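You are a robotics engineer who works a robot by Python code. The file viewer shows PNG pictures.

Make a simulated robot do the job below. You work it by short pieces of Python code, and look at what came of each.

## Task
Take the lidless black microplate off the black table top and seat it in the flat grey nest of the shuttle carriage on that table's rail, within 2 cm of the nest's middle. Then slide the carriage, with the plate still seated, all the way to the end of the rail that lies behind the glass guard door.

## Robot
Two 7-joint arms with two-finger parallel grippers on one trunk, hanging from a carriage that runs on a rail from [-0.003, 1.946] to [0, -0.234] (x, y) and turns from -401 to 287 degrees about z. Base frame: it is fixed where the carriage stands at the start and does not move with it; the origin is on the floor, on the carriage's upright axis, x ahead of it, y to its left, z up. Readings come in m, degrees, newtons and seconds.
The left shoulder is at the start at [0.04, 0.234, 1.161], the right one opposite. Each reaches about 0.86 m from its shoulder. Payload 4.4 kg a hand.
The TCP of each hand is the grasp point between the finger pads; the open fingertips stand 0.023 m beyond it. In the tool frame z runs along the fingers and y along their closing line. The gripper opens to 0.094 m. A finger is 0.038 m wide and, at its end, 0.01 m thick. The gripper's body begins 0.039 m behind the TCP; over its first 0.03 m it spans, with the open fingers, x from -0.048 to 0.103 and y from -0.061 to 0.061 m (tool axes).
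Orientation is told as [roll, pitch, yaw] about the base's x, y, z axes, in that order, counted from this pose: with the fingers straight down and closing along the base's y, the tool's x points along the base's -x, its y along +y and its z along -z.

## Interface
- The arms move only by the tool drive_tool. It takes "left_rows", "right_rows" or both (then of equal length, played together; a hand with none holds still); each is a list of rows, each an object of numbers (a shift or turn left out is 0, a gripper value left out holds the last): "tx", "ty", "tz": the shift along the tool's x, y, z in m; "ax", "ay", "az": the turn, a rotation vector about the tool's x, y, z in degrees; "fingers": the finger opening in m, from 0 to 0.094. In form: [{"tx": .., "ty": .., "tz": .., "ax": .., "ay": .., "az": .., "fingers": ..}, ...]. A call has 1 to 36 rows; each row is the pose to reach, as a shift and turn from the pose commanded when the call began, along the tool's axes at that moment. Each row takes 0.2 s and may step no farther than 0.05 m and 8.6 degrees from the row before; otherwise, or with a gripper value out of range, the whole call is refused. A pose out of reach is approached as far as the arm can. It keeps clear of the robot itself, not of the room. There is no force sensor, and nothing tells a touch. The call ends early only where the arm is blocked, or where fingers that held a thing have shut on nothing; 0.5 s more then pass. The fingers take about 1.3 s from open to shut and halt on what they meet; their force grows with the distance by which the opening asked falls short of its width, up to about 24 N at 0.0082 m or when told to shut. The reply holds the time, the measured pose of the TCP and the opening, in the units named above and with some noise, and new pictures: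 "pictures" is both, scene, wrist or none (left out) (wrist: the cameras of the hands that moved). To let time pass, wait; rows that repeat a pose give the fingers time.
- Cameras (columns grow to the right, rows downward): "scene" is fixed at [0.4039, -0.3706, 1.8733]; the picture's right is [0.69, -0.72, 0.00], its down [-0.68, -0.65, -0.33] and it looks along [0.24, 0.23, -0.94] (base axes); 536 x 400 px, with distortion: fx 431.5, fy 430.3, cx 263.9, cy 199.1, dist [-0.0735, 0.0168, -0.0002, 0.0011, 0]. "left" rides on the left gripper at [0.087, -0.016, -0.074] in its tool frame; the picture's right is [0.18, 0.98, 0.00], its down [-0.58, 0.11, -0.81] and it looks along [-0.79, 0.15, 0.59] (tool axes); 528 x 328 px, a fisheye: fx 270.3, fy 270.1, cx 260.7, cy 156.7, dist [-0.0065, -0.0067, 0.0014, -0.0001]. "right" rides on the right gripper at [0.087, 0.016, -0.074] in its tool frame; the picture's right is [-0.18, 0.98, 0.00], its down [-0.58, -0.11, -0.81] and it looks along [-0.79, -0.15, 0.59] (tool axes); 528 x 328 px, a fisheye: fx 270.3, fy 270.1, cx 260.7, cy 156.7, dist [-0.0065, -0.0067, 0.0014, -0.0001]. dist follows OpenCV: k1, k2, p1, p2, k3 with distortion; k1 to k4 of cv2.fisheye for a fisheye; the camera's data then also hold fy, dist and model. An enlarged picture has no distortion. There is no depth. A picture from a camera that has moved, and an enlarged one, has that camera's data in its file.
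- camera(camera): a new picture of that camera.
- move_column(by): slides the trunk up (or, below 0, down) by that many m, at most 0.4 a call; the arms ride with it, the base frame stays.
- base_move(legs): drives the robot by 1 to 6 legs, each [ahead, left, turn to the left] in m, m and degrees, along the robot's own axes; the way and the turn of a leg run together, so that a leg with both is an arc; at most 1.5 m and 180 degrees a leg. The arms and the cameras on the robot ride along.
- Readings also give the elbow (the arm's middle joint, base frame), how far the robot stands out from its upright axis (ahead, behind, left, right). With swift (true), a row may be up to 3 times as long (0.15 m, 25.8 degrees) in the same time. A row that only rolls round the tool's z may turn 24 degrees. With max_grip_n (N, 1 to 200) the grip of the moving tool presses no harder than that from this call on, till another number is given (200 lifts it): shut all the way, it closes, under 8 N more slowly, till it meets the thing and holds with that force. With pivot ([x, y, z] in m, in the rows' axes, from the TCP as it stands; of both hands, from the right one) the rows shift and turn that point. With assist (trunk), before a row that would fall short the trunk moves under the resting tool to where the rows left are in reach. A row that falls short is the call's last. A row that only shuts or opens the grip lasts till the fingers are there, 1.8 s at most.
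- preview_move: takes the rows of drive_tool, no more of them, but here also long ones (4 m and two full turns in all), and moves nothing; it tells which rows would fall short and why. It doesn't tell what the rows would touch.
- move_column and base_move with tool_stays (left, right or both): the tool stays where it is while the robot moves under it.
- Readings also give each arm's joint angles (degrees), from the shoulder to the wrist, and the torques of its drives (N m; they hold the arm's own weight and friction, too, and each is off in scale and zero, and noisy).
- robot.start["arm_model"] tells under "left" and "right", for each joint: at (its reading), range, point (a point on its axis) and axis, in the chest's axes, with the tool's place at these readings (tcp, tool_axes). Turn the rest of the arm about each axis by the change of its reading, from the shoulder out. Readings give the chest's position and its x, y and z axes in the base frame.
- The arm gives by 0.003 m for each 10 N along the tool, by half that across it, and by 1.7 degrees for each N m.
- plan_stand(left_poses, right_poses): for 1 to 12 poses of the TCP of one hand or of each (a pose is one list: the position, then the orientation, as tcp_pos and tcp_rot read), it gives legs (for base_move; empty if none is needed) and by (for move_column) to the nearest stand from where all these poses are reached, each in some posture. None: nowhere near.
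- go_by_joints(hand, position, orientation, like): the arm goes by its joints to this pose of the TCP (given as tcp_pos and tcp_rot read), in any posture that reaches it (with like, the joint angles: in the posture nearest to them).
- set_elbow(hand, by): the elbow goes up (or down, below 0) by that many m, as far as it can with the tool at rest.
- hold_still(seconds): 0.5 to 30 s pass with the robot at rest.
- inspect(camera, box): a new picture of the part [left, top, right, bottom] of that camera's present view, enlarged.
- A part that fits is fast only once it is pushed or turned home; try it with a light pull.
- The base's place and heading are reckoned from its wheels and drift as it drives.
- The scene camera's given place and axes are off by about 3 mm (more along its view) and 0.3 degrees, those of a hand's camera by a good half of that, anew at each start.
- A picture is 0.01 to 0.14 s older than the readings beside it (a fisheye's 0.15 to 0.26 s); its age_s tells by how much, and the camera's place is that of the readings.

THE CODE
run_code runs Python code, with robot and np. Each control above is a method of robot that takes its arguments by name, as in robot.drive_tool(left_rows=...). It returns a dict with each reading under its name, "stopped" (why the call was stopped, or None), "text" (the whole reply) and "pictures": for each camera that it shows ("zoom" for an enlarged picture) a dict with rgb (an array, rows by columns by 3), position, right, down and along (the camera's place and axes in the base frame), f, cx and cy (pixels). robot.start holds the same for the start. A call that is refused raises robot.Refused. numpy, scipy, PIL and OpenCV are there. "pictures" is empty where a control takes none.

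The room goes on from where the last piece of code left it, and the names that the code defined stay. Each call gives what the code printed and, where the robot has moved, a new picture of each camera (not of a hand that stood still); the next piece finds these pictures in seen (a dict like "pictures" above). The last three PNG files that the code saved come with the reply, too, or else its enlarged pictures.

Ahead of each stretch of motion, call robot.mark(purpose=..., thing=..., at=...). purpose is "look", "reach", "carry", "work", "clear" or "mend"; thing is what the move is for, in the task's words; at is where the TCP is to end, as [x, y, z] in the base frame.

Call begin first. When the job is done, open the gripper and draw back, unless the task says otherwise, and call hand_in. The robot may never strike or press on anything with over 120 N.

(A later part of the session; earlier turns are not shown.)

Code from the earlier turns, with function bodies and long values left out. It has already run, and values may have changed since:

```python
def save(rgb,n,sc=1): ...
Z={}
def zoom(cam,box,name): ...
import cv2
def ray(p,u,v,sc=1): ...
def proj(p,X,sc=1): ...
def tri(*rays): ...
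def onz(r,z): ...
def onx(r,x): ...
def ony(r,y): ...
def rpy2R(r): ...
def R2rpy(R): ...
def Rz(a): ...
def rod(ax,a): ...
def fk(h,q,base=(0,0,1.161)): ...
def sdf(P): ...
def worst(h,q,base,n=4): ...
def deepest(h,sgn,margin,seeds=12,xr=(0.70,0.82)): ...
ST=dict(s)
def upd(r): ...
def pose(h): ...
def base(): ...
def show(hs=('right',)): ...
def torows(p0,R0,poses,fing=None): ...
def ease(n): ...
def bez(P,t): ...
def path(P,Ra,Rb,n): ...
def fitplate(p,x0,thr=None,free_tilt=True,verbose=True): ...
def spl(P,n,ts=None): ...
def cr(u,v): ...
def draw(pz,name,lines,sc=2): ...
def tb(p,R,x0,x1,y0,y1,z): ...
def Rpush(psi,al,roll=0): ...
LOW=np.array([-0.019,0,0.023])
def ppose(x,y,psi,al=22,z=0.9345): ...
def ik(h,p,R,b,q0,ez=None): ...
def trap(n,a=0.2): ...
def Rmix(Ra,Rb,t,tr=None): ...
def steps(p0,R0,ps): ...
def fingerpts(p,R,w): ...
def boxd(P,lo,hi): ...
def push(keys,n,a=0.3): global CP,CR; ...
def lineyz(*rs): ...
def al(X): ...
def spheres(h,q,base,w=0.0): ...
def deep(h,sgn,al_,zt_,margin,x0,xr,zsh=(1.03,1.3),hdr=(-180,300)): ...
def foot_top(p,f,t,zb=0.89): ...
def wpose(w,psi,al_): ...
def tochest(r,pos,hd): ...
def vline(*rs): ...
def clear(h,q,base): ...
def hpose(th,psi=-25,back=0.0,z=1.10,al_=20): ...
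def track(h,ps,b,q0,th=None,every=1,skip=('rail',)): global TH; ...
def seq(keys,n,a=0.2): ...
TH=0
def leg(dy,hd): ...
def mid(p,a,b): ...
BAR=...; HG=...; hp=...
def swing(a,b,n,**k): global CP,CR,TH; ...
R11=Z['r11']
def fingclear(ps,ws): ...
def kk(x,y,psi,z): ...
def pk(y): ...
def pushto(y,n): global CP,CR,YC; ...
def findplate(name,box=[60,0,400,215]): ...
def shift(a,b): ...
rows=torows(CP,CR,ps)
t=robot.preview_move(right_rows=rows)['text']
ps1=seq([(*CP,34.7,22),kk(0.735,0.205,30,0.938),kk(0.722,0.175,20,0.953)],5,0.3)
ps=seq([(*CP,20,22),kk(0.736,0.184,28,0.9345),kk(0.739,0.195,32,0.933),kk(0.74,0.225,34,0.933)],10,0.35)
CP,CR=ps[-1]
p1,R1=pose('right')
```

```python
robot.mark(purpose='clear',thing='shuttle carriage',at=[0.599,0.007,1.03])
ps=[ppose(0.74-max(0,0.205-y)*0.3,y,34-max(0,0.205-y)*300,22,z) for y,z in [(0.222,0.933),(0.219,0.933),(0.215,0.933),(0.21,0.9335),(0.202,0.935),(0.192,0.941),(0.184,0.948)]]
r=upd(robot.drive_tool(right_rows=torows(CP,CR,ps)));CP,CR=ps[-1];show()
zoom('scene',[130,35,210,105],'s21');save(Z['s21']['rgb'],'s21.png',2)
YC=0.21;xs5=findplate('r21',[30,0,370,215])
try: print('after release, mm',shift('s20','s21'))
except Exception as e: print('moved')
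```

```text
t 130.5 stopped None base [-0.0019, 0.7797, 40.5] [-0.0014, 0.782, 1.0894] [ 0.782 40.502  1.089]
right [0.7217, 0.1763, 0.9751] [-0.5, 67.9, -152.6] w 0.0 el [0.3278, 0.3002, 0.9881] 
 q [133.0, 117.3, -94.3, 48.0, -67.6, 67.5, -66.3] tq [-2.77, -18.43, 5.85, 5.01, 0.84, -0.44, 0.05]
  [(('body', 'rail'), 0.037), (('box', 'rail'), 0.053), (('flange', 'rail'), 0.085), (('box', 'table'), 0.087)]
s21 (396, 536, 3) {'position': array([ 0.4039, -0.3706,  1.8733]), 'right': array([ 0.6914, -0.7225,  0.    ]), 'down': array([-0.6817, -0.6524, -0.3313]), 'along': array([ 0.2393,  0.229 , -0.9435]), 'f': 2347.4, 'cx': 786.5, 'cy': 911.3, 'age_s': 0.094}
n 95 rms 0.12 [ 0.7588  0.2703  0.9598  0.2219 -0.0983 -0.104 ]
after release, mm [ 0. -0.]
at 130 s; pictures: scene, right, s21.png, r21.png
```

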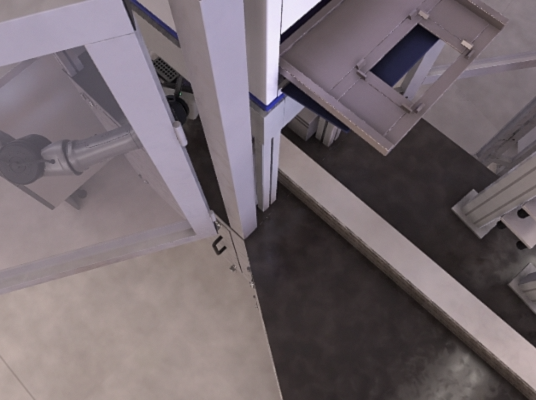

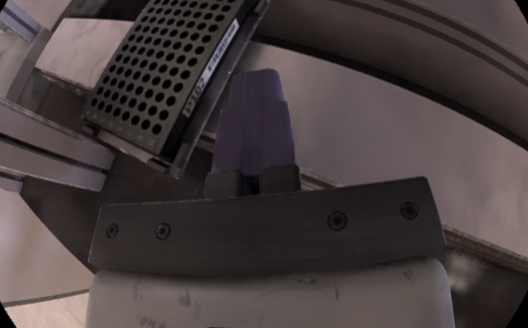

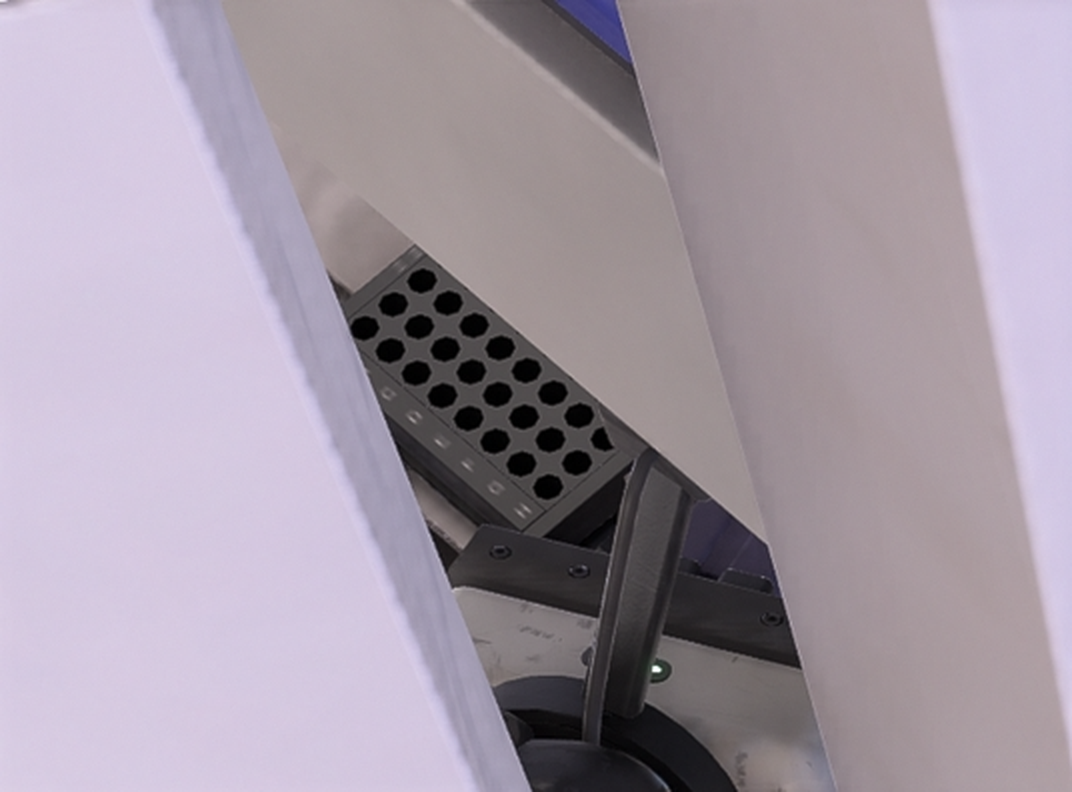

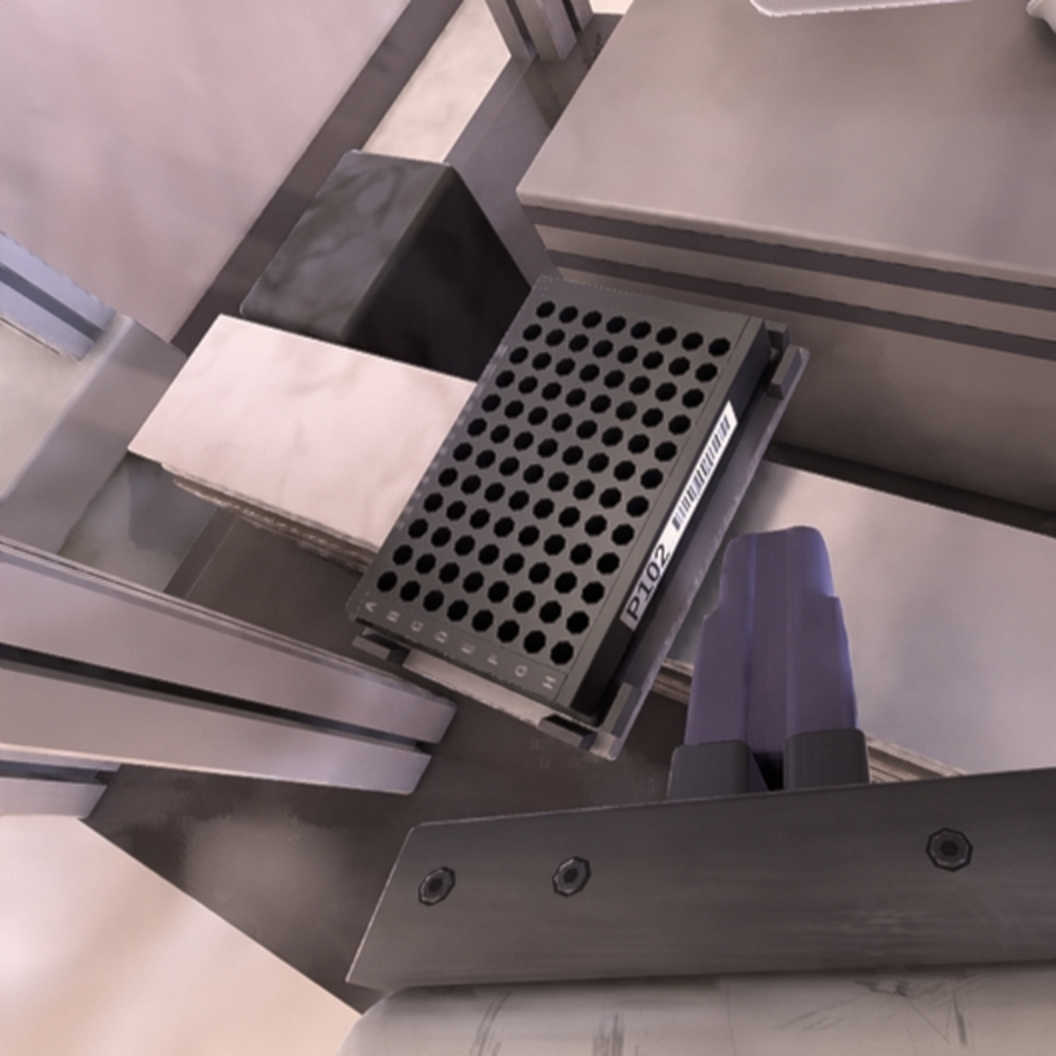

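```python
ps=seq([(*CP,27.7,22),kk(0.712,0.15,12,0.966),kk(0.665,0.075,-14,0.992),(0.595,0.005,1.03,-39,24)],13,0.25)
q,mn=track('right',ps,base(),ST['right_joint angles'],every=4)
rows=torows(CP,CR,ps);t=robot.preview_move(right_rows=rows)['text'];print(t,steps(CP,CR,ps))
if t.startswith('every') and mn>0.04:
    r=upd(robot.drive_tool(right_rows=rows));CP,CR=ps[-1];show()
    b=base();w=[worst('right',ST['right_joint angles'],(y,b[1],b[2]),1) for y in np.linspace(b[0],1.02,6)];print(w)
    if not r['stopped'] and min(x[0][1] for x in w)>0.035:
        robot.mark(purpose='reach',thing='glass guard door',at=[float(v) for v in hp(60)[0].round(3)])
        r=upd(robot.base_move(legs=[leg(1.02-b[0],b[1])]));show()
        if not r['stopped']:
            r=upd(robot.base_move(legs=[[0,0,float(-10-base()[1])]],tool_stays='right'));show(('right','left'))
```

```text
0 [0.719 0.175 0.976] [132. 118. -94.  50. -68.  66. -65.] 0.0 el [0.322 0.297 0.986] [(('box', 'table'), 0.088), (('body', 'table'), 0.1)]
4 [0.682 0.124 1.003] [122. 127. -88.  66. -84.  47. -37.] 0.0 el [0.257 0.277 0.985] [(('cam', 'top'), 0.077), (('elbow', 'door'), 0.111)]
8 [0.63  0.05  1.024] [ 113.  132.  -84.   72. -113.   39.    0.] 0.0 el [0.217 0.265 1.004] [(('cam', 'top'), 0.073), (('fore2', 'door'), 0.082)]
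12 [0.595 0.005 1.03 ] [ 112.  132.  -81.   70. -130.   44.   17.] 0.0 el [0.212 0.264 1.008] [(('body', 'door'), 0.067), (('cam', 'door'), 0.072)]
every row is in reach (np.float64(0.023771060885189422), np.float64(7.395737455411857))
t 133.6 stopped None base [-0.002, 0.7797, 40.5] [-0.0016, 0.7821, 1.0893] [ 0.782 40.498  1.089]
right [0.5953, 0.0042, 1.029] [0.1, 66.0, 140.9] w 0.0 el [0.2081, 0.2642, 1.0182] 
 q [109.6, 132.5, -82.0, 70.0, -129.2, 42.1, 19.4] tq [-9.69, -9.01, 8.36, 2.74, -0.02, -1.01, -0.07]
  [(('body', 'door'), 0.067), (('fore2', 'door'), 0.071), (('cam', 'door'), 0.072), (('wrist', 'door'), 0.074)]
[[(('body', 'door'), 0.067)], [(('cam', 'top'), 0.086)], [(('shoulder', 'rack'), 0.08)], [(('shoulder', 'rack'), 0.079)], [(('shoulder', 'rack'), 0.079)], [(('body', 'leg3'), 0.056)]]
t 135.9 stopped None base [-0.0045, 1.023, 40.5] [-0.0008, 1.0224, 1.0898] [ 1.022 40.502  1.09 ]
right [0.5951, 0.2436, 1.0295] [0.1, 66.1, 140.9] w 0.0 el [0.2109, 0.5007, 1.0148] 
 q [109.6, 132.5, -82.0, 70.0, -129.1, 42.0, 19.3] tq [-9.08, -8.97, 8.33, 2.91, -0.06, -0.93, -0.05]
  [(('body', 'leg3'), 0.054), (('upper', 'rack'), 0.077), (('shoulder', 'rack'), 0.08), (('flange', 'leg3'), 0.08)]
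t 143.3 stopped None base [-0.0051, 1.0227, -9.1] [-0.0023, 1.0235, 1.0889] [ 1.024 -9.213  1.089]
right [0.6056, 0.2536, 1.0297] [0.1, 66.1, 141.7] w 0.0 el [0.185, 0.4596, 1.1264] 
 q [102.5, 55.2, -115.1, 51.8, -125.7, 28.2, 56.8] tq [18.42, -4.38, 7.18, -2.41, -0.34, -0.51, 0.05]
  [(('body', 'leg3'), 0.04), (('flange', 'leg3'), 0.067), (('box', 'leg3'), 0.067), (('cam', 'leg3'), 0.075)]
left [0.3813, 0.9274, 1.0751] [0.0, 0.0, -28.9] w 0.0001 el [0.4404, 1.2435, 1.1783] 
 q [103.1, 13.2, -79.3, 107.5, 106.4, -98.9, 77.1] tq [18.7, -2.08, 9.12, -2.64, 0.16, 0.08, 0.14]
  [(('elbow', 'tubes'), 0.067), (('upper', 'tubes'), 0.076), (('shoulder', 'rack'), 0.089), (('wrist', 'shelf'), 0.105)]
at 143 s; pictures: scene, right, left
```

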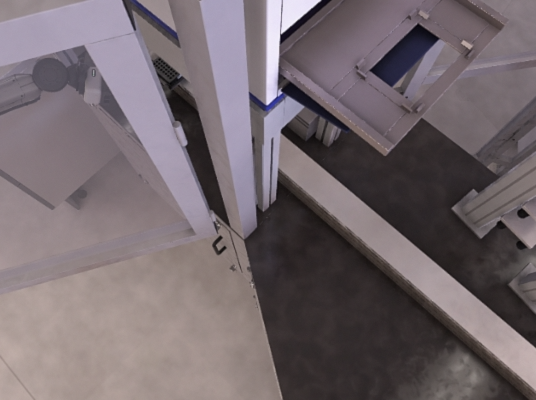

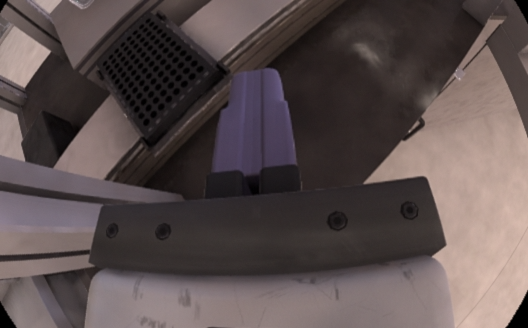

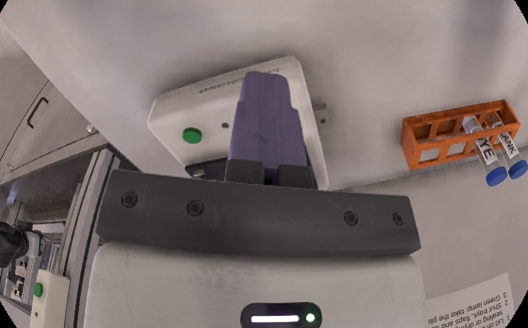

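```python
YC=0.21;xs6=findplate('r22',[60,0,300,180])
zoom('scene',[130,35,210,105],'s22');print('carriage shift mm',shift('s20','s22'))
p0,R0_=pose('right');psi0=np.degrees(np.arctan2(R0_[1,2],R0_[0,2]))
KB=[(*p0,psi0,24),(0.3,0.335,1.07,-30,23),(0.04,0.335,1.10,-26,22),(-0.075,0.255,1.10,-25,22),(*hp(60,0.06)[0]+[0,0.008,0],-22,22),(*hp(60,0.04)[0],-22,22)]
ps=seq(KB,28);fg=[0]*20+list(np.linspace(0.012,0.034,4))+[0.034]*4
q,mn=track('right',ps,base(),ST['right_joint angles'],every=4);fc=fingclear(ps,fg);print(fc[14:])
rows=torows(p0,R0_,ps,fg);t=robot.preview_move(right_rows=rows)['text'];print(t,steps(p0,R0_,ps))
if t.startswith('every') and min(x[1] for x in fc)>0.008 and abs(xs6[1]-0.2716)<0.006 and abs(xs6[0]-0.759)<0.006:
    r=upd(robot.drive_tool(right_rows=rows));CP,CR=ps[-1];show();print('err',pose('right')[0]-CP)
    zoom('right',[130,0,400,200],'r23');save(Z['r23']['rgb'],'r23.png',1.5)
```

```text
n 93 rms 0.09 [ 0.7593  0.2763  0.9579  0.0361 -0.1371  0.1993]
s22 (396, 536, 3) {'position': array([ 0.4039, -0.3706,  1.8733]), 'right': array([ 0.6914, -0.7225,  0.    ]), 'down': array([-0.6817, -0.6524, -0.3313]), 'along': array([ 0.2393,  0.229 , -0.9435]), 'f': 2347.4, 'cx': 786.5, 'cy': 911.3, 'age_s': 0.079}
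carriage shift mm [-0.   -0.02]
0 [0.603 0.255 1.03 ] [ 103.   56. -115.   53. -126.   28.   57.] 0.0 el [0.181 0.457 1.128] [(('body', 'leg3'), 0.042), (('box', 'leg3'), 0.072)]
4 [0.531 0.284 1.04 ] [ 109.   71. -114.   79. -138.   37.   63.] 0.0 el [0.088 0.422 1.125] [(('body', 'leg3'), 0.094), (('elbow', 'hin'), 0.116)]
8 [0.394 0.325 1.058] [ 116.   95. -109.  107. -137.   47.   53.] 0.0 el [-0.056  0.415  1.079] [(('fore2', 'hin'), 0.085), (('fore', 'hin'), 0.096)]
12 [0.251 0.335 1.077] [ 116.  117.  -96.  121. -121.   50.   30.] 0.0 el [-0.18   0.463  1.023] [(('wrist', 'hin'), 0.117), (('fore', 'hin'), 0.121)]
16 [0.102 0.335 1.097] [116. 137. -81. 123. -94.  55.   2.] 0.0 el [-0.267  0.546  0.983] [(('body', 'hin'), 0.055), (('cam', 'hin'), 0.061)]
20 [-0.041  0.299  1.1  ] [127. 143. -69. 108. -81.  77. -23.] 0.0 el [-0.264  0.575  0.927] [(('cam', 'door'), 0.08), (('body', 'door'), 0.086)]
24 [-0.083  0.19   1.104] [124. 130. -66.  77. -77.  83. -43.] 0.0 el [-0.233  0.514  0.978] [(('cam', 'door'), 0.075), (('body', 'door'), 0.077)]
27 [-0.065  0.17   1.104] [124. 127. -68.  73. -78.  82. -44.] 0.0 el [-0.219  0.5    0.987] [(('body', 'door'), 0.051), (('cam', 'hout'), 0.055)]
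[('hin', 0.132), ('hin', 0.107), ('hin', 0.088), ('hin', 0.072), ('hin', 0.057), ('hin', 0.041), ('door', 0.045), ('door', 0.042), ('door', 0.037), ('door', 0.029), ('door', 0.021), ('door', 0.016), ('door', 0.012), ('hout', 0.008)]
every row is in reach (np.float64(0.04359089863235189), np.float64(1.6009480244421328))
at 143 s; pictures: scene, r22.png, s22.png
```

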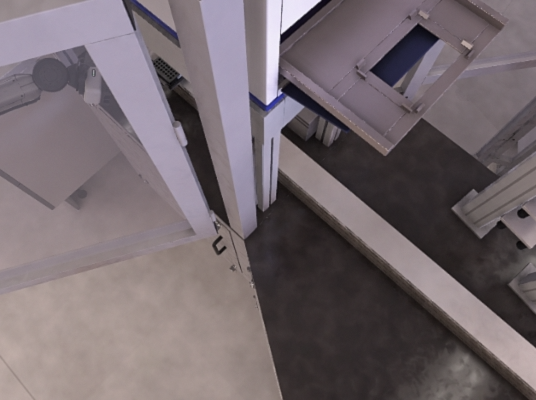

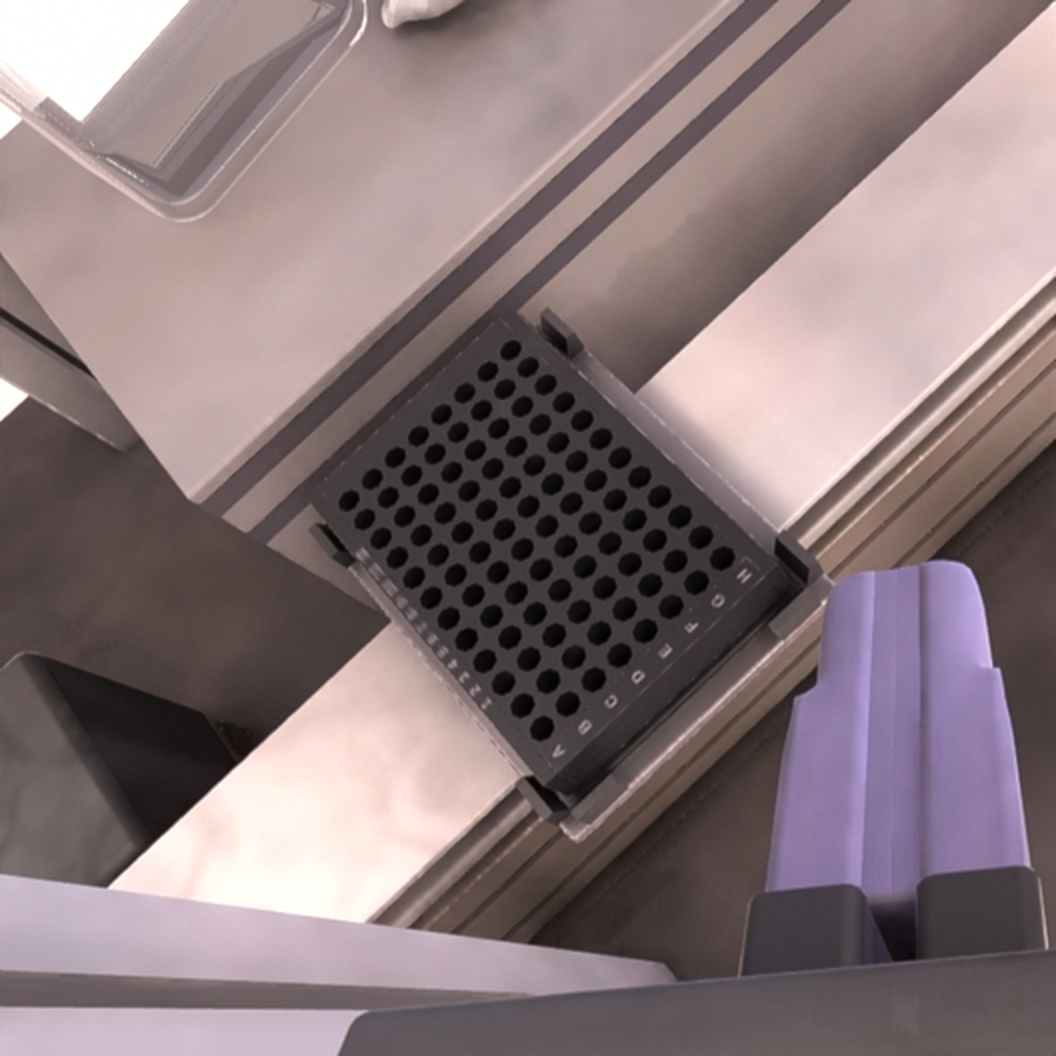

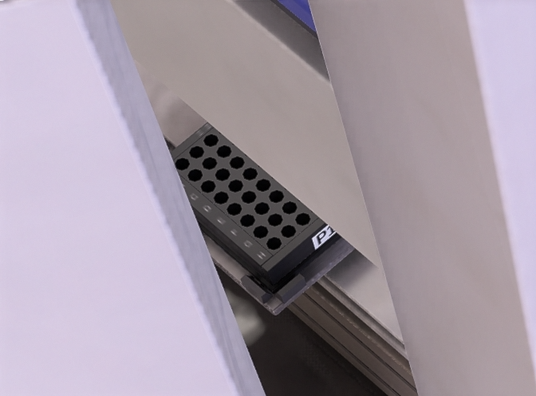

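```python
KB=[(*p0,psi0,24),(0.3,0.335,1.07,-30,23),(0.04,0.338,1.10,-26,22),(-0.075,0.258,1.10,-25,22),(*hp(60,0.06)[0],-22,22)]
ps=seq(KB,27);fg=[0]*20+list(np.linspace(0.012,0.034,4))+[0.034]*3
fc=fingclear(ps,fg);print(fc[14:])
rows=torows(p0,R0_,ps,fg);t=robot.preview_move(right_rows=rows)['text'];print(t,steps(p0,R0_,ps))
if t.startswith('every') and min(x[1] for x in fc)>0.015:
    r=upd(robot.drive_tool(right_rows=rows));CP,CR=ps[-1];show();print('err',pose('right')[0]-CP)
    zoom('right',[130,0,400,200],'r23');save(Z['r23']['rgb'],'r23.png',2)
```

```text
[('hin', 0.124), ('hin', 0.102), ('hin', 0.084), ('hin', 0.069), ('hin', 0.052), ('hin', 0.043), ('door', 0.043), ('door', 0.042), ('door', 0.035), ('door', 0.028), ('door', 0.022), ('door', 0.02), ('door', 0.021)]
every row is in reach (np.float64(0.04352524022527079), np.float64(1.06162259176629))
t 149.1 stopped None base [-0.0051, 1.0227, -9.1] [-0.0021, 1.0217, 1.0883] [ 1.022 -9.213  1.088]
right [-0.0835, 0.1778, 1.1044] [-0.2, 68.0, 157.7] w 0.0343 el [-0.2363, 0.5124, 0.9873] 
 q [120.7, 129.2, -66.6, 73.9, -74.5, 80.8, -44.9] tq [-8.18, -12.88, 6.55, 4.16, 0.66, -0.69, 0.01]
  [(('body', 'door'), 0.07), (('cam', 'hout'), 0.072), (('cam', 'door'), 0.075), (('body', 'hout'), 0.079)]
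err [-0.0002  0.0005  0.0003]
r23 (528, 528, 3) {'position': array([-0.1242,  0.1774,  1.2125]), 'right': array([-0.4339, -0.8845, -0.1711]), 'down': array([-0.8533,  0.4645, -0.2371]), 'along': array([ 0.2892,  0.0431, -0.9562]), 'f': 417.0, 'cx': 253.4, 'cy': 381.0, 'age_s': 0.215}
at 149 s; pictures: scene, right, r23.png
```

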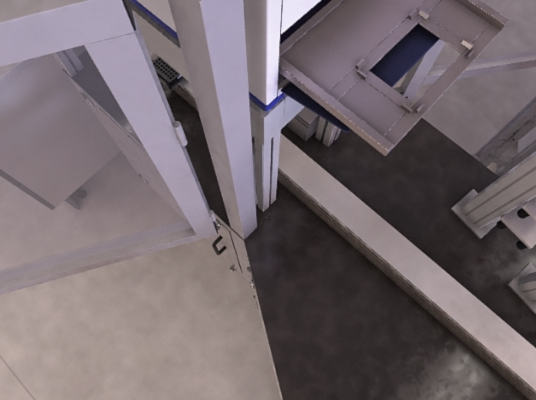

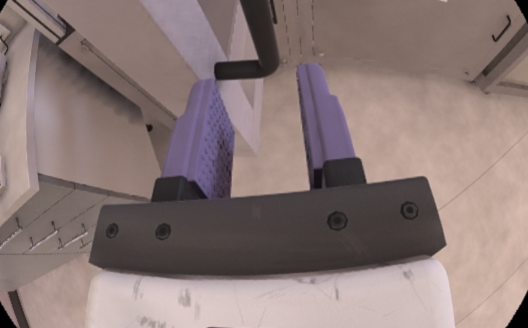

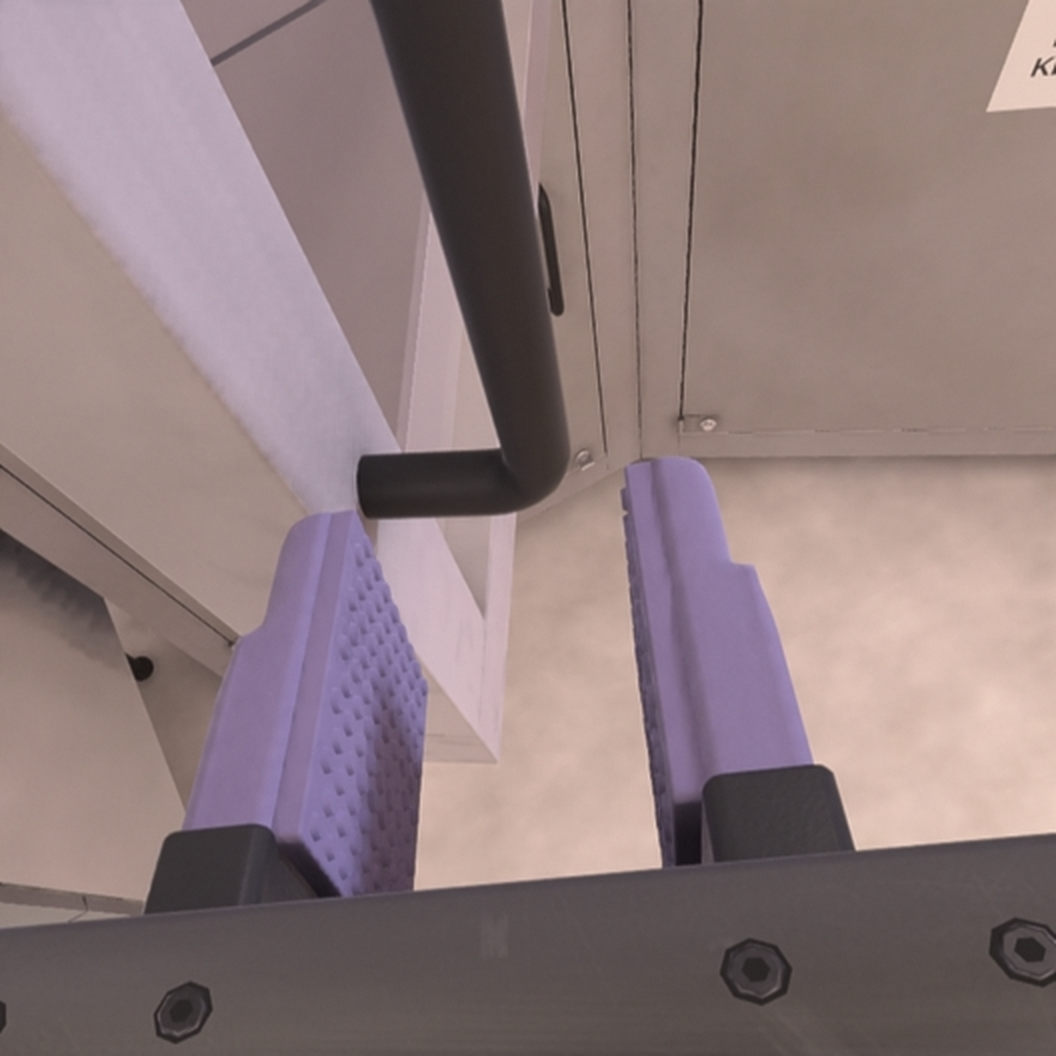

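```python
def barpos(p,a,b,sc=2,rad=0.007):
    o,d1=ray(p,*a,sc);_,d2=ray(p,*b,sc);a1,a2=np.arctan2(d1[1],d1[0]),np.arctan2(d2[1],d2[0]);m=(a1+a2)/2
    return o[:2]+rad/np.sin(abs(a1-a2)/2)*np.array([np.cos(m),np.sin(m)])
bn=barpos(Z['r23'],(371,0),(502,0));bo=barpos(R11,(265,380),(392,380),1.5);be=(HG+Rz(60)@(BAR-HG))[:2]
print(bn,bo,be,onz(ray(Z['r23'],535,470,2),1.054))
if np.linalg.norm(bn-be)<0.006:
    ps=[hp(60,0.06*(1-t)) for t in trap(6,0.35)];ps.append(ps[-1])
    r=upd(robot.drive_tool(right_rows=torows(CP,CR,ps,[0.034]*6+[0.0]),max_grip_n=12));CP,CR=ps[-1];show()
    if 0.01<ST['right_width']<0.017:
        robot.mark(purpose='work',thing='glass guard door',at=[float(v) for v in hp(0)[0].round(3)])
        swing(60,1.0,28)
        zoom('right',[130,0,400,200],'r24');save(Z['r24']['rgb'],'r24.png',1.5)
        zoom('scene',[0,0,100,90],'s24');save(Z['s24']['rgb'],'s24.png',2)
```

```text
[-0.0222  0.149 ] [-0.0219  0.1511] [-0.021   0.1521] [-0.0207  0.1505  1.054 ]
t 152.2 stopped None base [-0.0051, 1.0227, -9.1] [-0.0021, 1.0217, 1.0888] [ 1.022 -9.213  1.089]
right [-0.0274, 0.1574, 1.105] [1.2, 68.0, 158.8] w 0.0141 el [-0.2119, 0.4909, 0.9955] 
 q [122.7, 124.6, -71.9, 73.5, -76.8, 75.6, -43.0] tq [-6.46, -14.16, 6.54, 3.83, 0.78, -0.51, 0.32]
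  [(('body', 'door'), 0.011), (('body', 'hout'), 0.02), (('cam', 'hout'), 0.02), (('cam', 'door'), 0.033)]
every row is in reach (np.float64(0.03151288957845807), np.float64(1.603883495145635))
t 158.1 stopped None base [-0.0051, 1.0227, -9.1] [-0.0001, 1.0222, 1.0914] [ 1.022 -9.207  1.091]
right [0.4659, 0.4824, 1.1046] [-0.2, 67.6, -171.1] w 0.0141 el [-0.0023, 0.408, 1.1099] 
 q [116.3, 85.2, -105.8, 108.8, -94.1, 32.0, 10.2] tq [9.17, -6.25, 9.57, -1.41, -0.3, -0.8, 0.07]
  [(('cam', 'hout'), 0.022), (('body', 'hout'), 0.022), (('cam', 'door'), 0.052), (('body', 'door'), 0.06)]
err [0.0025 0.0009 0.0005]
r24 (528, 528, 3) {'position': array([0.4327, 0.4618, 1.2126]), 'right': array([ 0.0856, -0.9814, -0.1723]), 'down': array([-0.9715, -0.0438, -0.2329]), 'along': array([ 0.2211,  0.1873, -0.9571]), 'f': 417.0, 'cx': 253.4, 'cy': 381.0, 'age_s': 0.225}
s24 (396, 536, 3) {'position': array([ 0.4039, -0.3706,  1.8733]), 'right': array([ 0.6914, -0.7225,  0.    ]), 'down': array([-0.6817, -0.6524, -0.3313]), 'along': array([ 0.2393,  0.229 , -0.9435]), 'f': 1759.0, 'cx': 1169.4, 'cy': 848.7, 'age_s': 0.094}
at 158 s; pictures: scene, right, r24.png, s24.png
```

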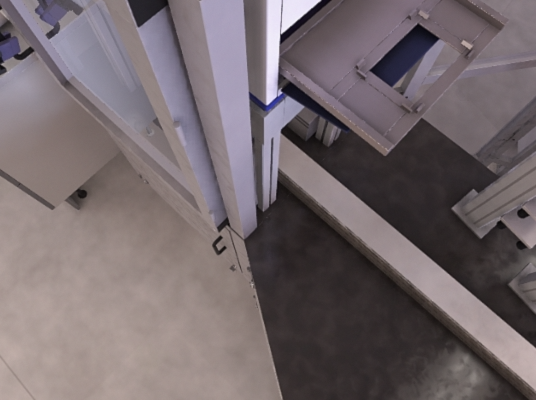

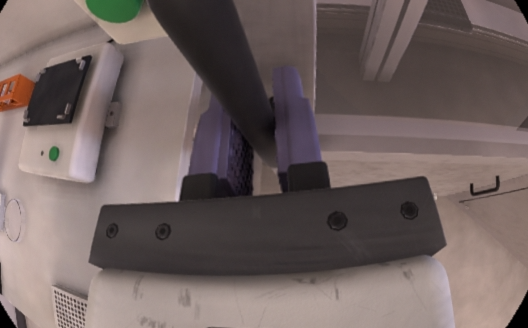

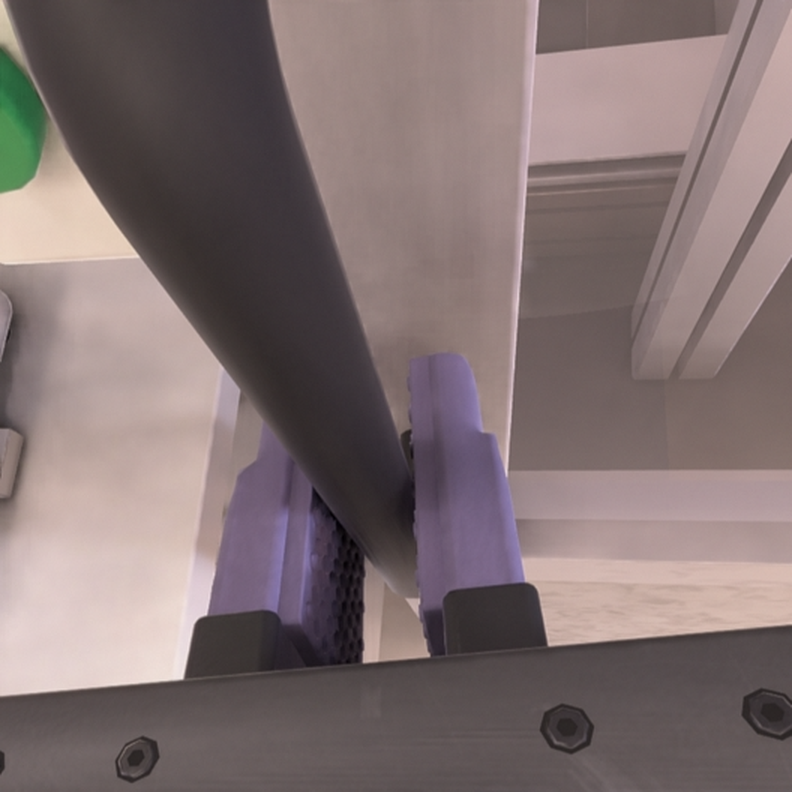

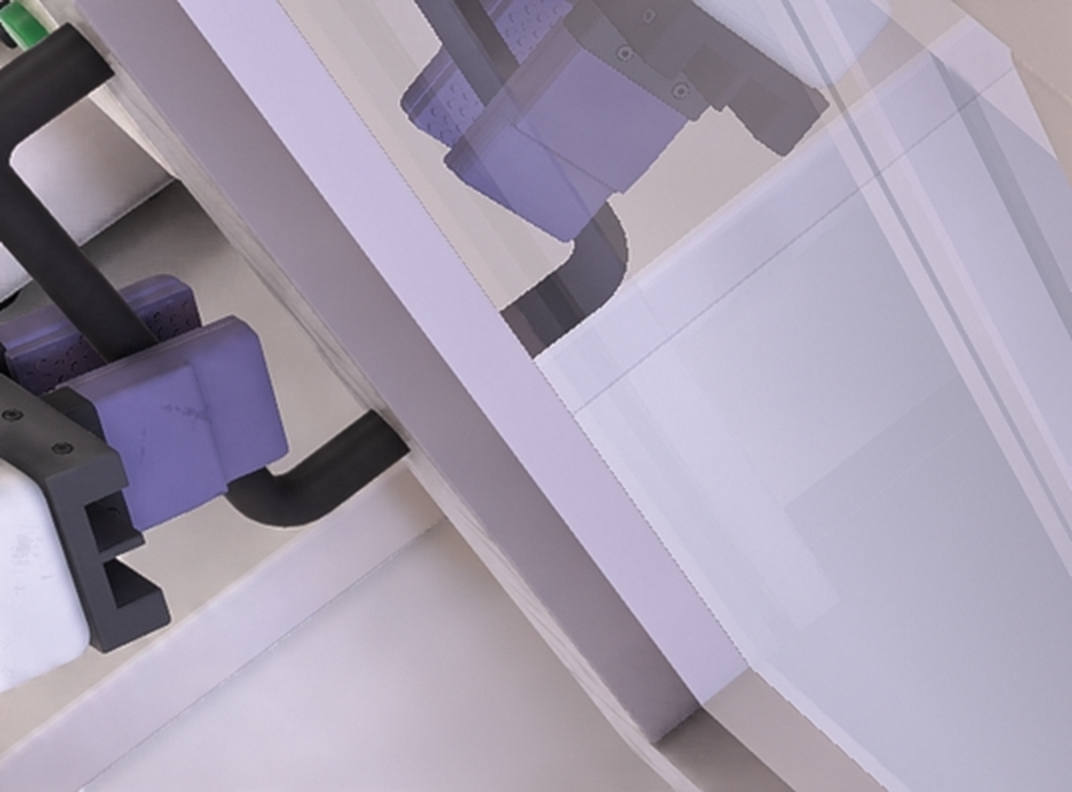

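```python
import inspect as _i
print(TH, CP, hp(1.0)[0], hp(0)[0], hp(-0.5)[0], hp(0,0.1)[0])
print(hp(0)[1])
print(list(Z.keys()))
```

```text
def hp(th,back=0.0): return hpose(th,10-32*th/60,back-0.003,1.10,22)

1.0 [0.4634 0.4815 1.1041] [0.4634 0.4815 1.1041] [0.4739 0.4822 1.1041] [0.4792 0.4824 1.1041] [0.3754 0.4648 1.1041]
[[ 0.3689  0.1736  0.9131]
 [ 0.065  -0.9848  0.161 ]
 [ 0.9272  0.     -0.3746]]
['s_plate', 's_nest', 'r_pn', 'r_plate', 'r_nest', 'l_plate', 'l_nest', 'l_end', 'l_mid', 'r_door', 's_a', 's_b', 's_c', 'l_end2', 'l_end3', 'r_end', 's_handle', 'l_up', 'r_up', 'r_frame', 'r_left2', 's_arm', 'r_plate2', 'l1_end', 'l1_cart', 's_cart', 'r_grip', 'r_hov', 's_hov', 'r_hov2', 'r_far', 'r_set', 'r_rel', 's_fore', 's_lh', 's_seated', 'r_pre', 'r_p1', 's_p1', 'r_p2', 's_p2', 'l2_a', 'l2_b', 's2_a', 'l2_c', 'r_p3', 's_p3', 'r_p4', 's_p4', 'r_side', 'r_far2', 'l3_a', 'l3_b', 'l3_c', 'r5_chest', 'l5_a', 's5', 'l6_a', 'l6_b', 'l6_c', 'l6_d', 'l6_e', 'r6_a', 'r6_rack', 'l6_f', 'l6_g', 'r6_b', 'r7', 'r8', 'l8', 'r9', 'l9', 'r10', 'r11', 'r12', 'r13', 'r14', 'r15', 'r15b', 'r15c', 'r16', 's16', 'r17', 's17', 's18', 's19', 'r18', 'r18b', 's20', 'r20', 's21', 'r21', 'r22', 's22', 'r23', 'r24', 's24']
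at 158 s; pictures: none, as the robot has not moved
```

```python
robot.mark(purpose='work',thing='glass guard door',at=[float(x) for x in hp(-0.45)[0]])
swing(1.0,-0.45,4)
zoom('scene',[0,0,100,90],'s25')
a=Z['s_handle']['rgb'];b=Z['s25']['rgb'];print(a.shape,b.shape)
save(np.hstack([a,b]),'cmp.png')
```

```text
every row is in reach (np.float64(0.0053760030439948215), np.float64(0.2729411764705892))
t 159.2 stopped None base [-0.0052, 1.0227, -9.1] [-0.0024, 1.0229, 1.0907] [ 1.023 -9.242  1.091]
right [0.4769, 0.4842, 1.1029] [-0.3, 67.7, -170.1] w 0.0141 el [0.0086, 0.4084, 1.1142] 
 q [115.5, 83.3, -105.6, 106.6, -91.4, 31.0, 7.6] tq [10.3, -8.51, 10.22, -2.34, -0.41, -1.39, -0.01]
  [(('cam', 'hout'), 0.025), (('body', 'hout'), 0.025), (('cam', 'panel'), 0.053), (('cam', 'door'), 0.055)]
err [-0.0017  0.0018 -0.0012]
s25 (396, 536, 3) {'position': array([ 0.4039, -0.3706,  1.8733]), 'right': array([ 0.6914, -0.7225,  0.    ]), 'down': array([-0.6817, -0.6524, -0.3313]), 'along': array([ 0.2393,  0.229 , -0.9435]), 'f': 1759.0, 'cx': 1169.4, 'cy': 848.7, 'age_s': 0.064}
(396, 536, 3) (396, 536, 3)
at 159 s; pictures: scene, right, s25.png, cmp.png
```

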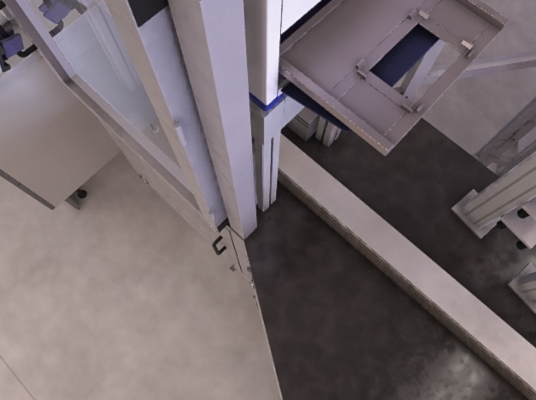

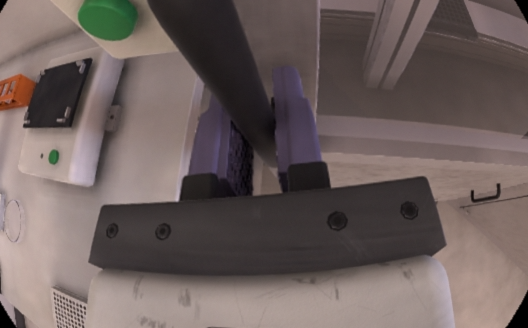

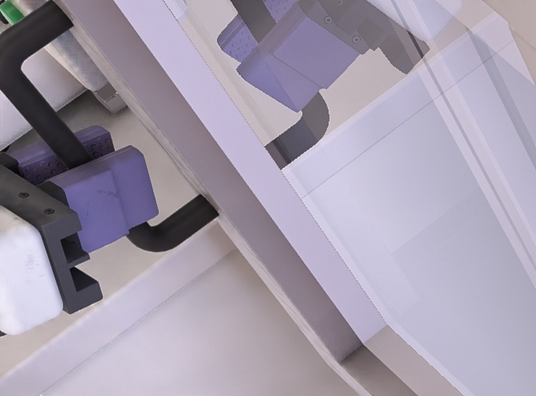

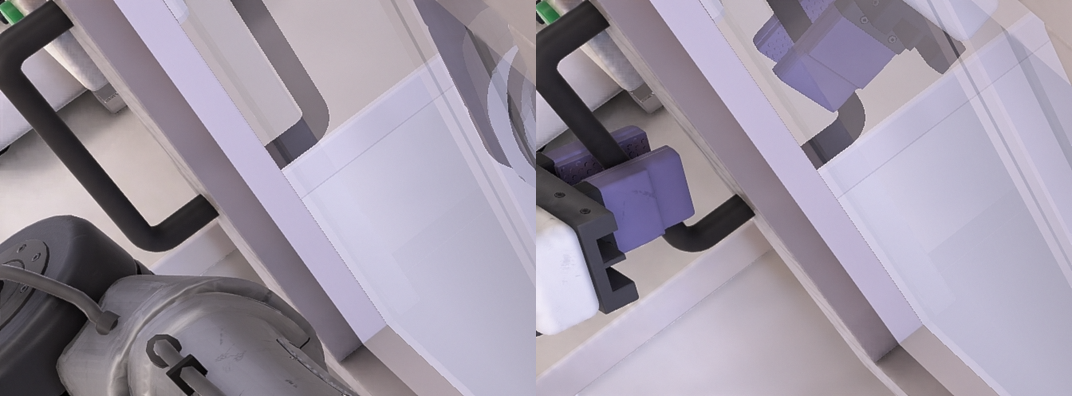

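```python
n=7
ps=[hp(-0.45)]+[hp(-0.45,0.13*t) for t in trap(n,0.3)]
fing=[0.045]+[0.045,0.045,0.05,0.06,0.075,0.094,0.094]
rows=torows(CP,CR,ps,fing)
lrows=[{'fingers':f} for f in [0.03,0.04,0.05,0.06,0.07,0.08,0.094,0.094]]
t=robot.preview_move(right_rows=rows)['text'];print(t)
if t.startswith('every'):
    robot.mark(purpose='clear',thing='glass guard door',at=[float(x) for x in ps[-1][0]])
    r=upd(robot.drive_tool(right_rows=rows,left_rows=lrows));CP,CR=ps[-1];show(('right','left'))
    zoom('scene',[0,0,100,90],'s26')
    save(np.hstack([Z['s_handle']['rgb'],Z['s26']['rgb']]),'cmp.png')
```

```text
every row is in reach
t 162.1 stopped None base [-0.0051, 1.0227, -9.1] [-0.0024, 1.0225, 1.0862] [ 1.022 -9.207  1.086]
right [0.3494, 0.4586, 1.1058] [0.0, 67.8, -170.0] w 0.0936 el [-0.1034, 0.4244, 1.0516] 
 q [122.0, 103.2, -101.8, 118.6, -83.4, 42.6, -3.4] tq [4.42, -10.43, 9.17, -0.04, 0.12, -0.96, 0.03]
  [(('shoulder', 'rack'), 0.125), (('cam', 'hout'), 0.145), (('shoulder', 'bench'), 0.153), (('body', 'hout'), 0.153)]
left [0.382, 0.9282, 1.0756] [-0.1, 0.1, -28.9] w 0.0938 el [0.44, 1.246, 1.1787] 
 q [103.3, 13.2, -79.1, 107.3, 106.8, -99.1, 77.0] tq [19.0, -2.42, 9.24, -2.63, 0.15, 0.04, 0.19]
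  [(('elbow', 'tubes'), 0.066), (('upper', 'tubes'), 0.074), (('shoulder', 'rack'), 0.087), (('wrist', 'shelf'), 0.104)]
s26 (396, 536, 3) {'position': array([ 0.4039, -0.3706,  1.8733]), 'right': array([ 0.6914, -0.7225,  0.    ]), 'down': array([-0.6817, -0.6524, -0.3313]), 'along': array([ 0.2393,  0.229 , -0.9435]), 'f': 1759.0, 'cx': 1169.4, 'cy': 848.7, 'age_s': 0.106}
at 162 s; pictures: scene, right, left, s26.png, cmp.png
```

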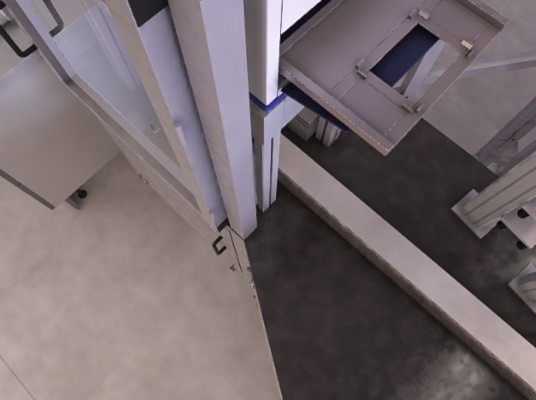

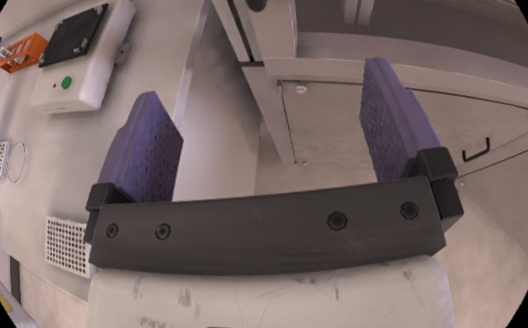

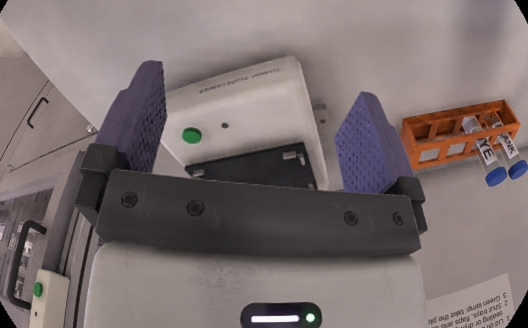

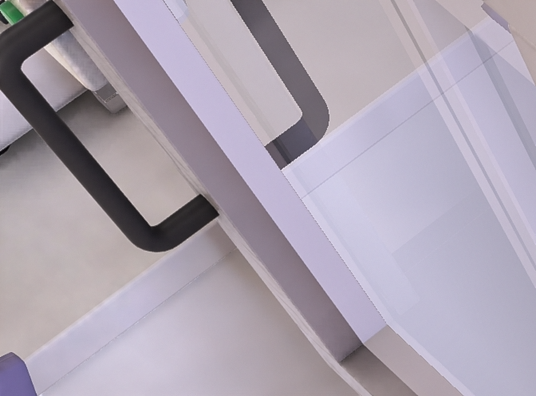

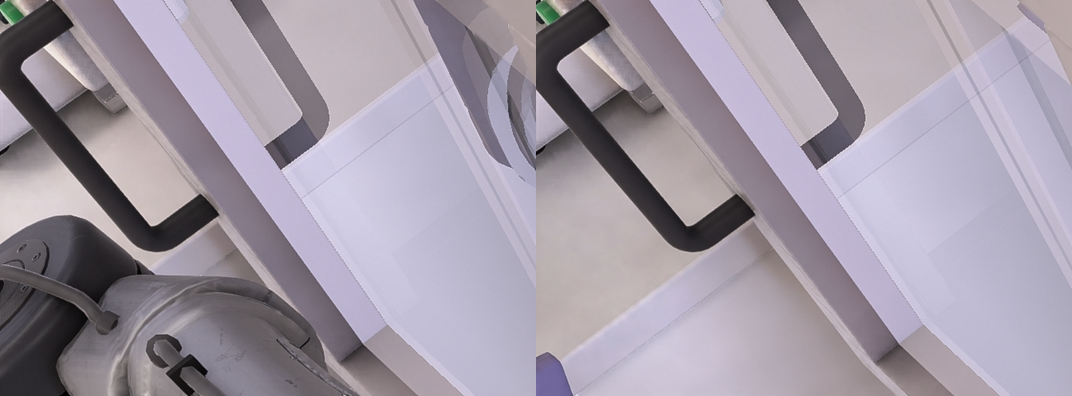

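```python
zoom('scene',[130,35,210,105],'s27')
zoom('left',[0,170,110,328],'l27')
zoom('right',[290,0,528,70],'r27')
a=cv2.cvtColor(Z['s_handle']['rgb'][:200,:260].astype(np.uint8),cv2.COLOR_RGB2GRAY).astype(np.float32)
b=cv2.cvtColor(Z['s26']['rgb'][:200,:260].astype(np.uint8),cv2.COLOR_RGB2GRAY).astype(np.float32)
print('door shift px',cv2.phaseCorrelate(a,b))
```

```text
s27 (396, 536, 3) {'position': array([ 0.4039, -0.3706,  1.8733]), 'right': array([ 0.6914, -0.7225,  0.    ]), 'down': array([-0.6817, -0.6524, -0.3313]), 'along': array([ 0.2393,  0.229 , -0.9435]), 'f': 2347.4, 'cx': 786.5, 'cy': 911.3, 'age_s': 0.106}
l27 (528, 528, 3) {'position': array([0.2968, 0.9549, 1.1519]), 'right': array([0.3144, 0.9493, 0.0015]), 'down': array([ 0.5628, -0.1877,  0.8051]), 'along': array([ 0.7646, -0.2522, -0.5932]), 'f': 252.7, 'cx': 541.7, 'cy': -14.1, 'age_s': 0.168}
r27 (528, 528, 3) {'position': array([0.3192, 0.4373, 1.2123]), 'right': array([ 0.1027, -0.9801, -0.1696]), 'down': array([-0.9701, -0.061 , -0.2347]), 'along': array([ 0.2197,  0.1886, -0.9572]), 'f': 259.9, 'cx': -29.6, 'cy': 557.2, 'age_s': 0.204}
door shift px ((0.007900188116963136, -0.0023552700437079466), 0.968296048199689)
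at 162 s; pictures: s27.png, l27.png, r27.png
```

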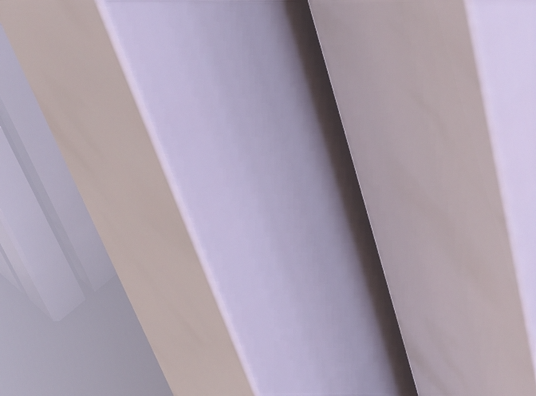

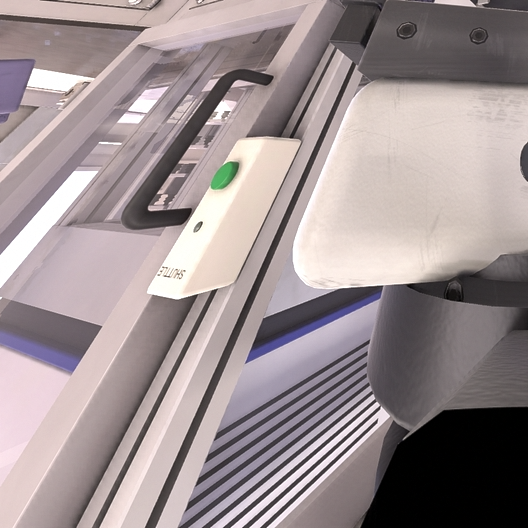

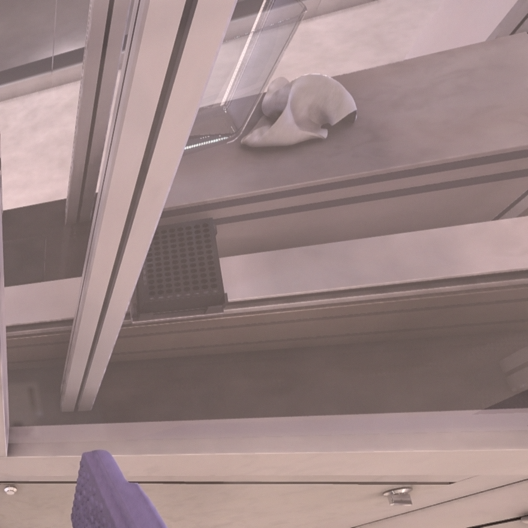

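```python
zoom('right',[350,0,430,40],'r28')
```

```text
r28 (528, 528, 3) {'position': array([0.3192, 0.4373, 1.2123]), 'right': array([ 0.1027, -0.9801, -0.1696]), 'down': array([-0.9701, -0.061 , -0.2347]), 'along': array([ 0.2197,  0.1886, -0.9572]), 'f': 1088.8, 'cx': -401.4, 'cy': 956.6, 'age_s': 0.204}
at 162 s; pictures: r28.png
```

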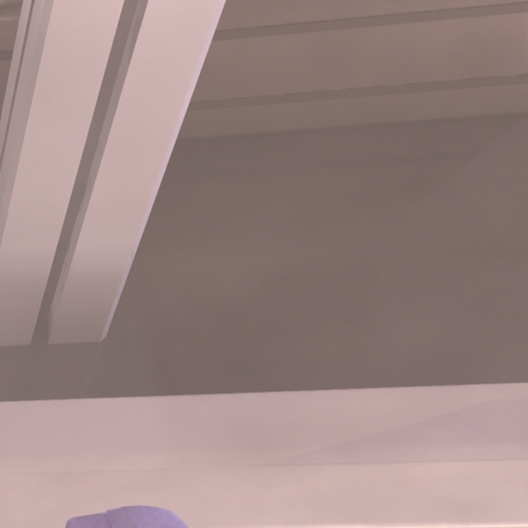

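```python
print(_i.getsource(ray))
p=Z['r27']
save(np.clip((p['rgb'][200:340,110:270].astype(float)-70)*2.5,0,255),'r27c.png',5)
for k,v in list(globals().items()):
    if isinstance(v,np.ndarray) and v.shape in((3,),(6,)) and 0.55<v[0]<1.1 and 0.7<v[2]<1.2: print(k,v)
```

```text
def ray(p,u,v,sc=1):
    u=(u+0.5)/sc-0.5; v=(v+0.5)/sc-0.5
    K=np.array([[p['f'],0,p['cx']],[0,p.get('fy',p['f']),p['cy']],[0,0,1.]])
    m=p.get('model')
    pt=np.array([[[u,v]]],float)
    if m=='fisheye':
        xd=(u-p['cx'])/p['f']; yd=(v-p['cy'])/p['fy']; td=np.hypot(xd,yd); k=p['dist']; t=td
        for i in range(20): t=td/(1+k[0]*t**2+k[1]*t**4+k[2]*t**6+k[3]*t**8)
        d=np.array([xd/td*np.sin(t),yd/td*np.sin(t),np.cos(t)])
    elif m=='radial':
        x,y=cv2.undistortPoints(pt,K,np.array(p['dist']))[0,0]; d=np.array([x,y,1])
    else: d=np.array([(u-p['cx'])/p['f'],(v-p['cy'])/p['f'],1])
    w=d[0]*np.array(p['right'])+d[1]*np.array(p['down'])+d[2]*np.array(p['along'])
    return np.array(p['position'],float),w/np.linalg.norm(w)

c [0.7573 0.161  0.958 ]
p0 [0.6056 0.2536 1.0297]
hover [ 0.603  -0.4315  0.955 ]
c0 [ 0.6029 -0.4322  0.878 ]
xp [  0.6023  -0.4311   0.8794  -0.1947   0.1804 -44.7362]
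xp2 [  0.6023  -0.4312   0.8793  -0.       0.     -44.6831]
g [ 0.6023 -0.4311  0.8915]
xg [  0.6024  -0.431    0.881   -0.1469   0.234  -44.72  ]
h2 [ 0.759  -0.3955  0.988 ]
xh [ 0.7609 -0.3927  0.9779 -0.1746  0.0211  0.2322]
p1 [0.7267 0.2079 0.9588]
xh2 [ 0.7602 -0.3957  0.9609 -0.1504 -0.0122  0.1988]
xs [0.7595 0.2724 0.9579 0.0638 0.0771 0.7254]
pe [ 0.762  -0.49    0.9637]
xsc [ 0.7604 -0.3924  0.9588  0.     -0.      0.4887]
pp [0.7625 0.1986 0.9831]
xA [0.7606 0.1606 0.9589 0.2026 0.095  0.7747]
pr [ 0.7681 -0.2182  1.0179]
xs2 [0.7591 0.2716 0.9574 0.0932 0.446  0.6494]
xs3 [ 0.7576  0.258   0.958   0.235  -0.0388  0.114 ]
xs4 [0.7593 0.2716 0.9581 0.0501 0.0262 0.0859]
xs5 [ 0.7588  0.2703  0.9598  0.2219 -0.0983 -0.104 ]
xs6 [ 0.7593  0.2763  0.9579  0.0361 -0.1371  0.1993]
at 162 s; pictures: r27c.png
```

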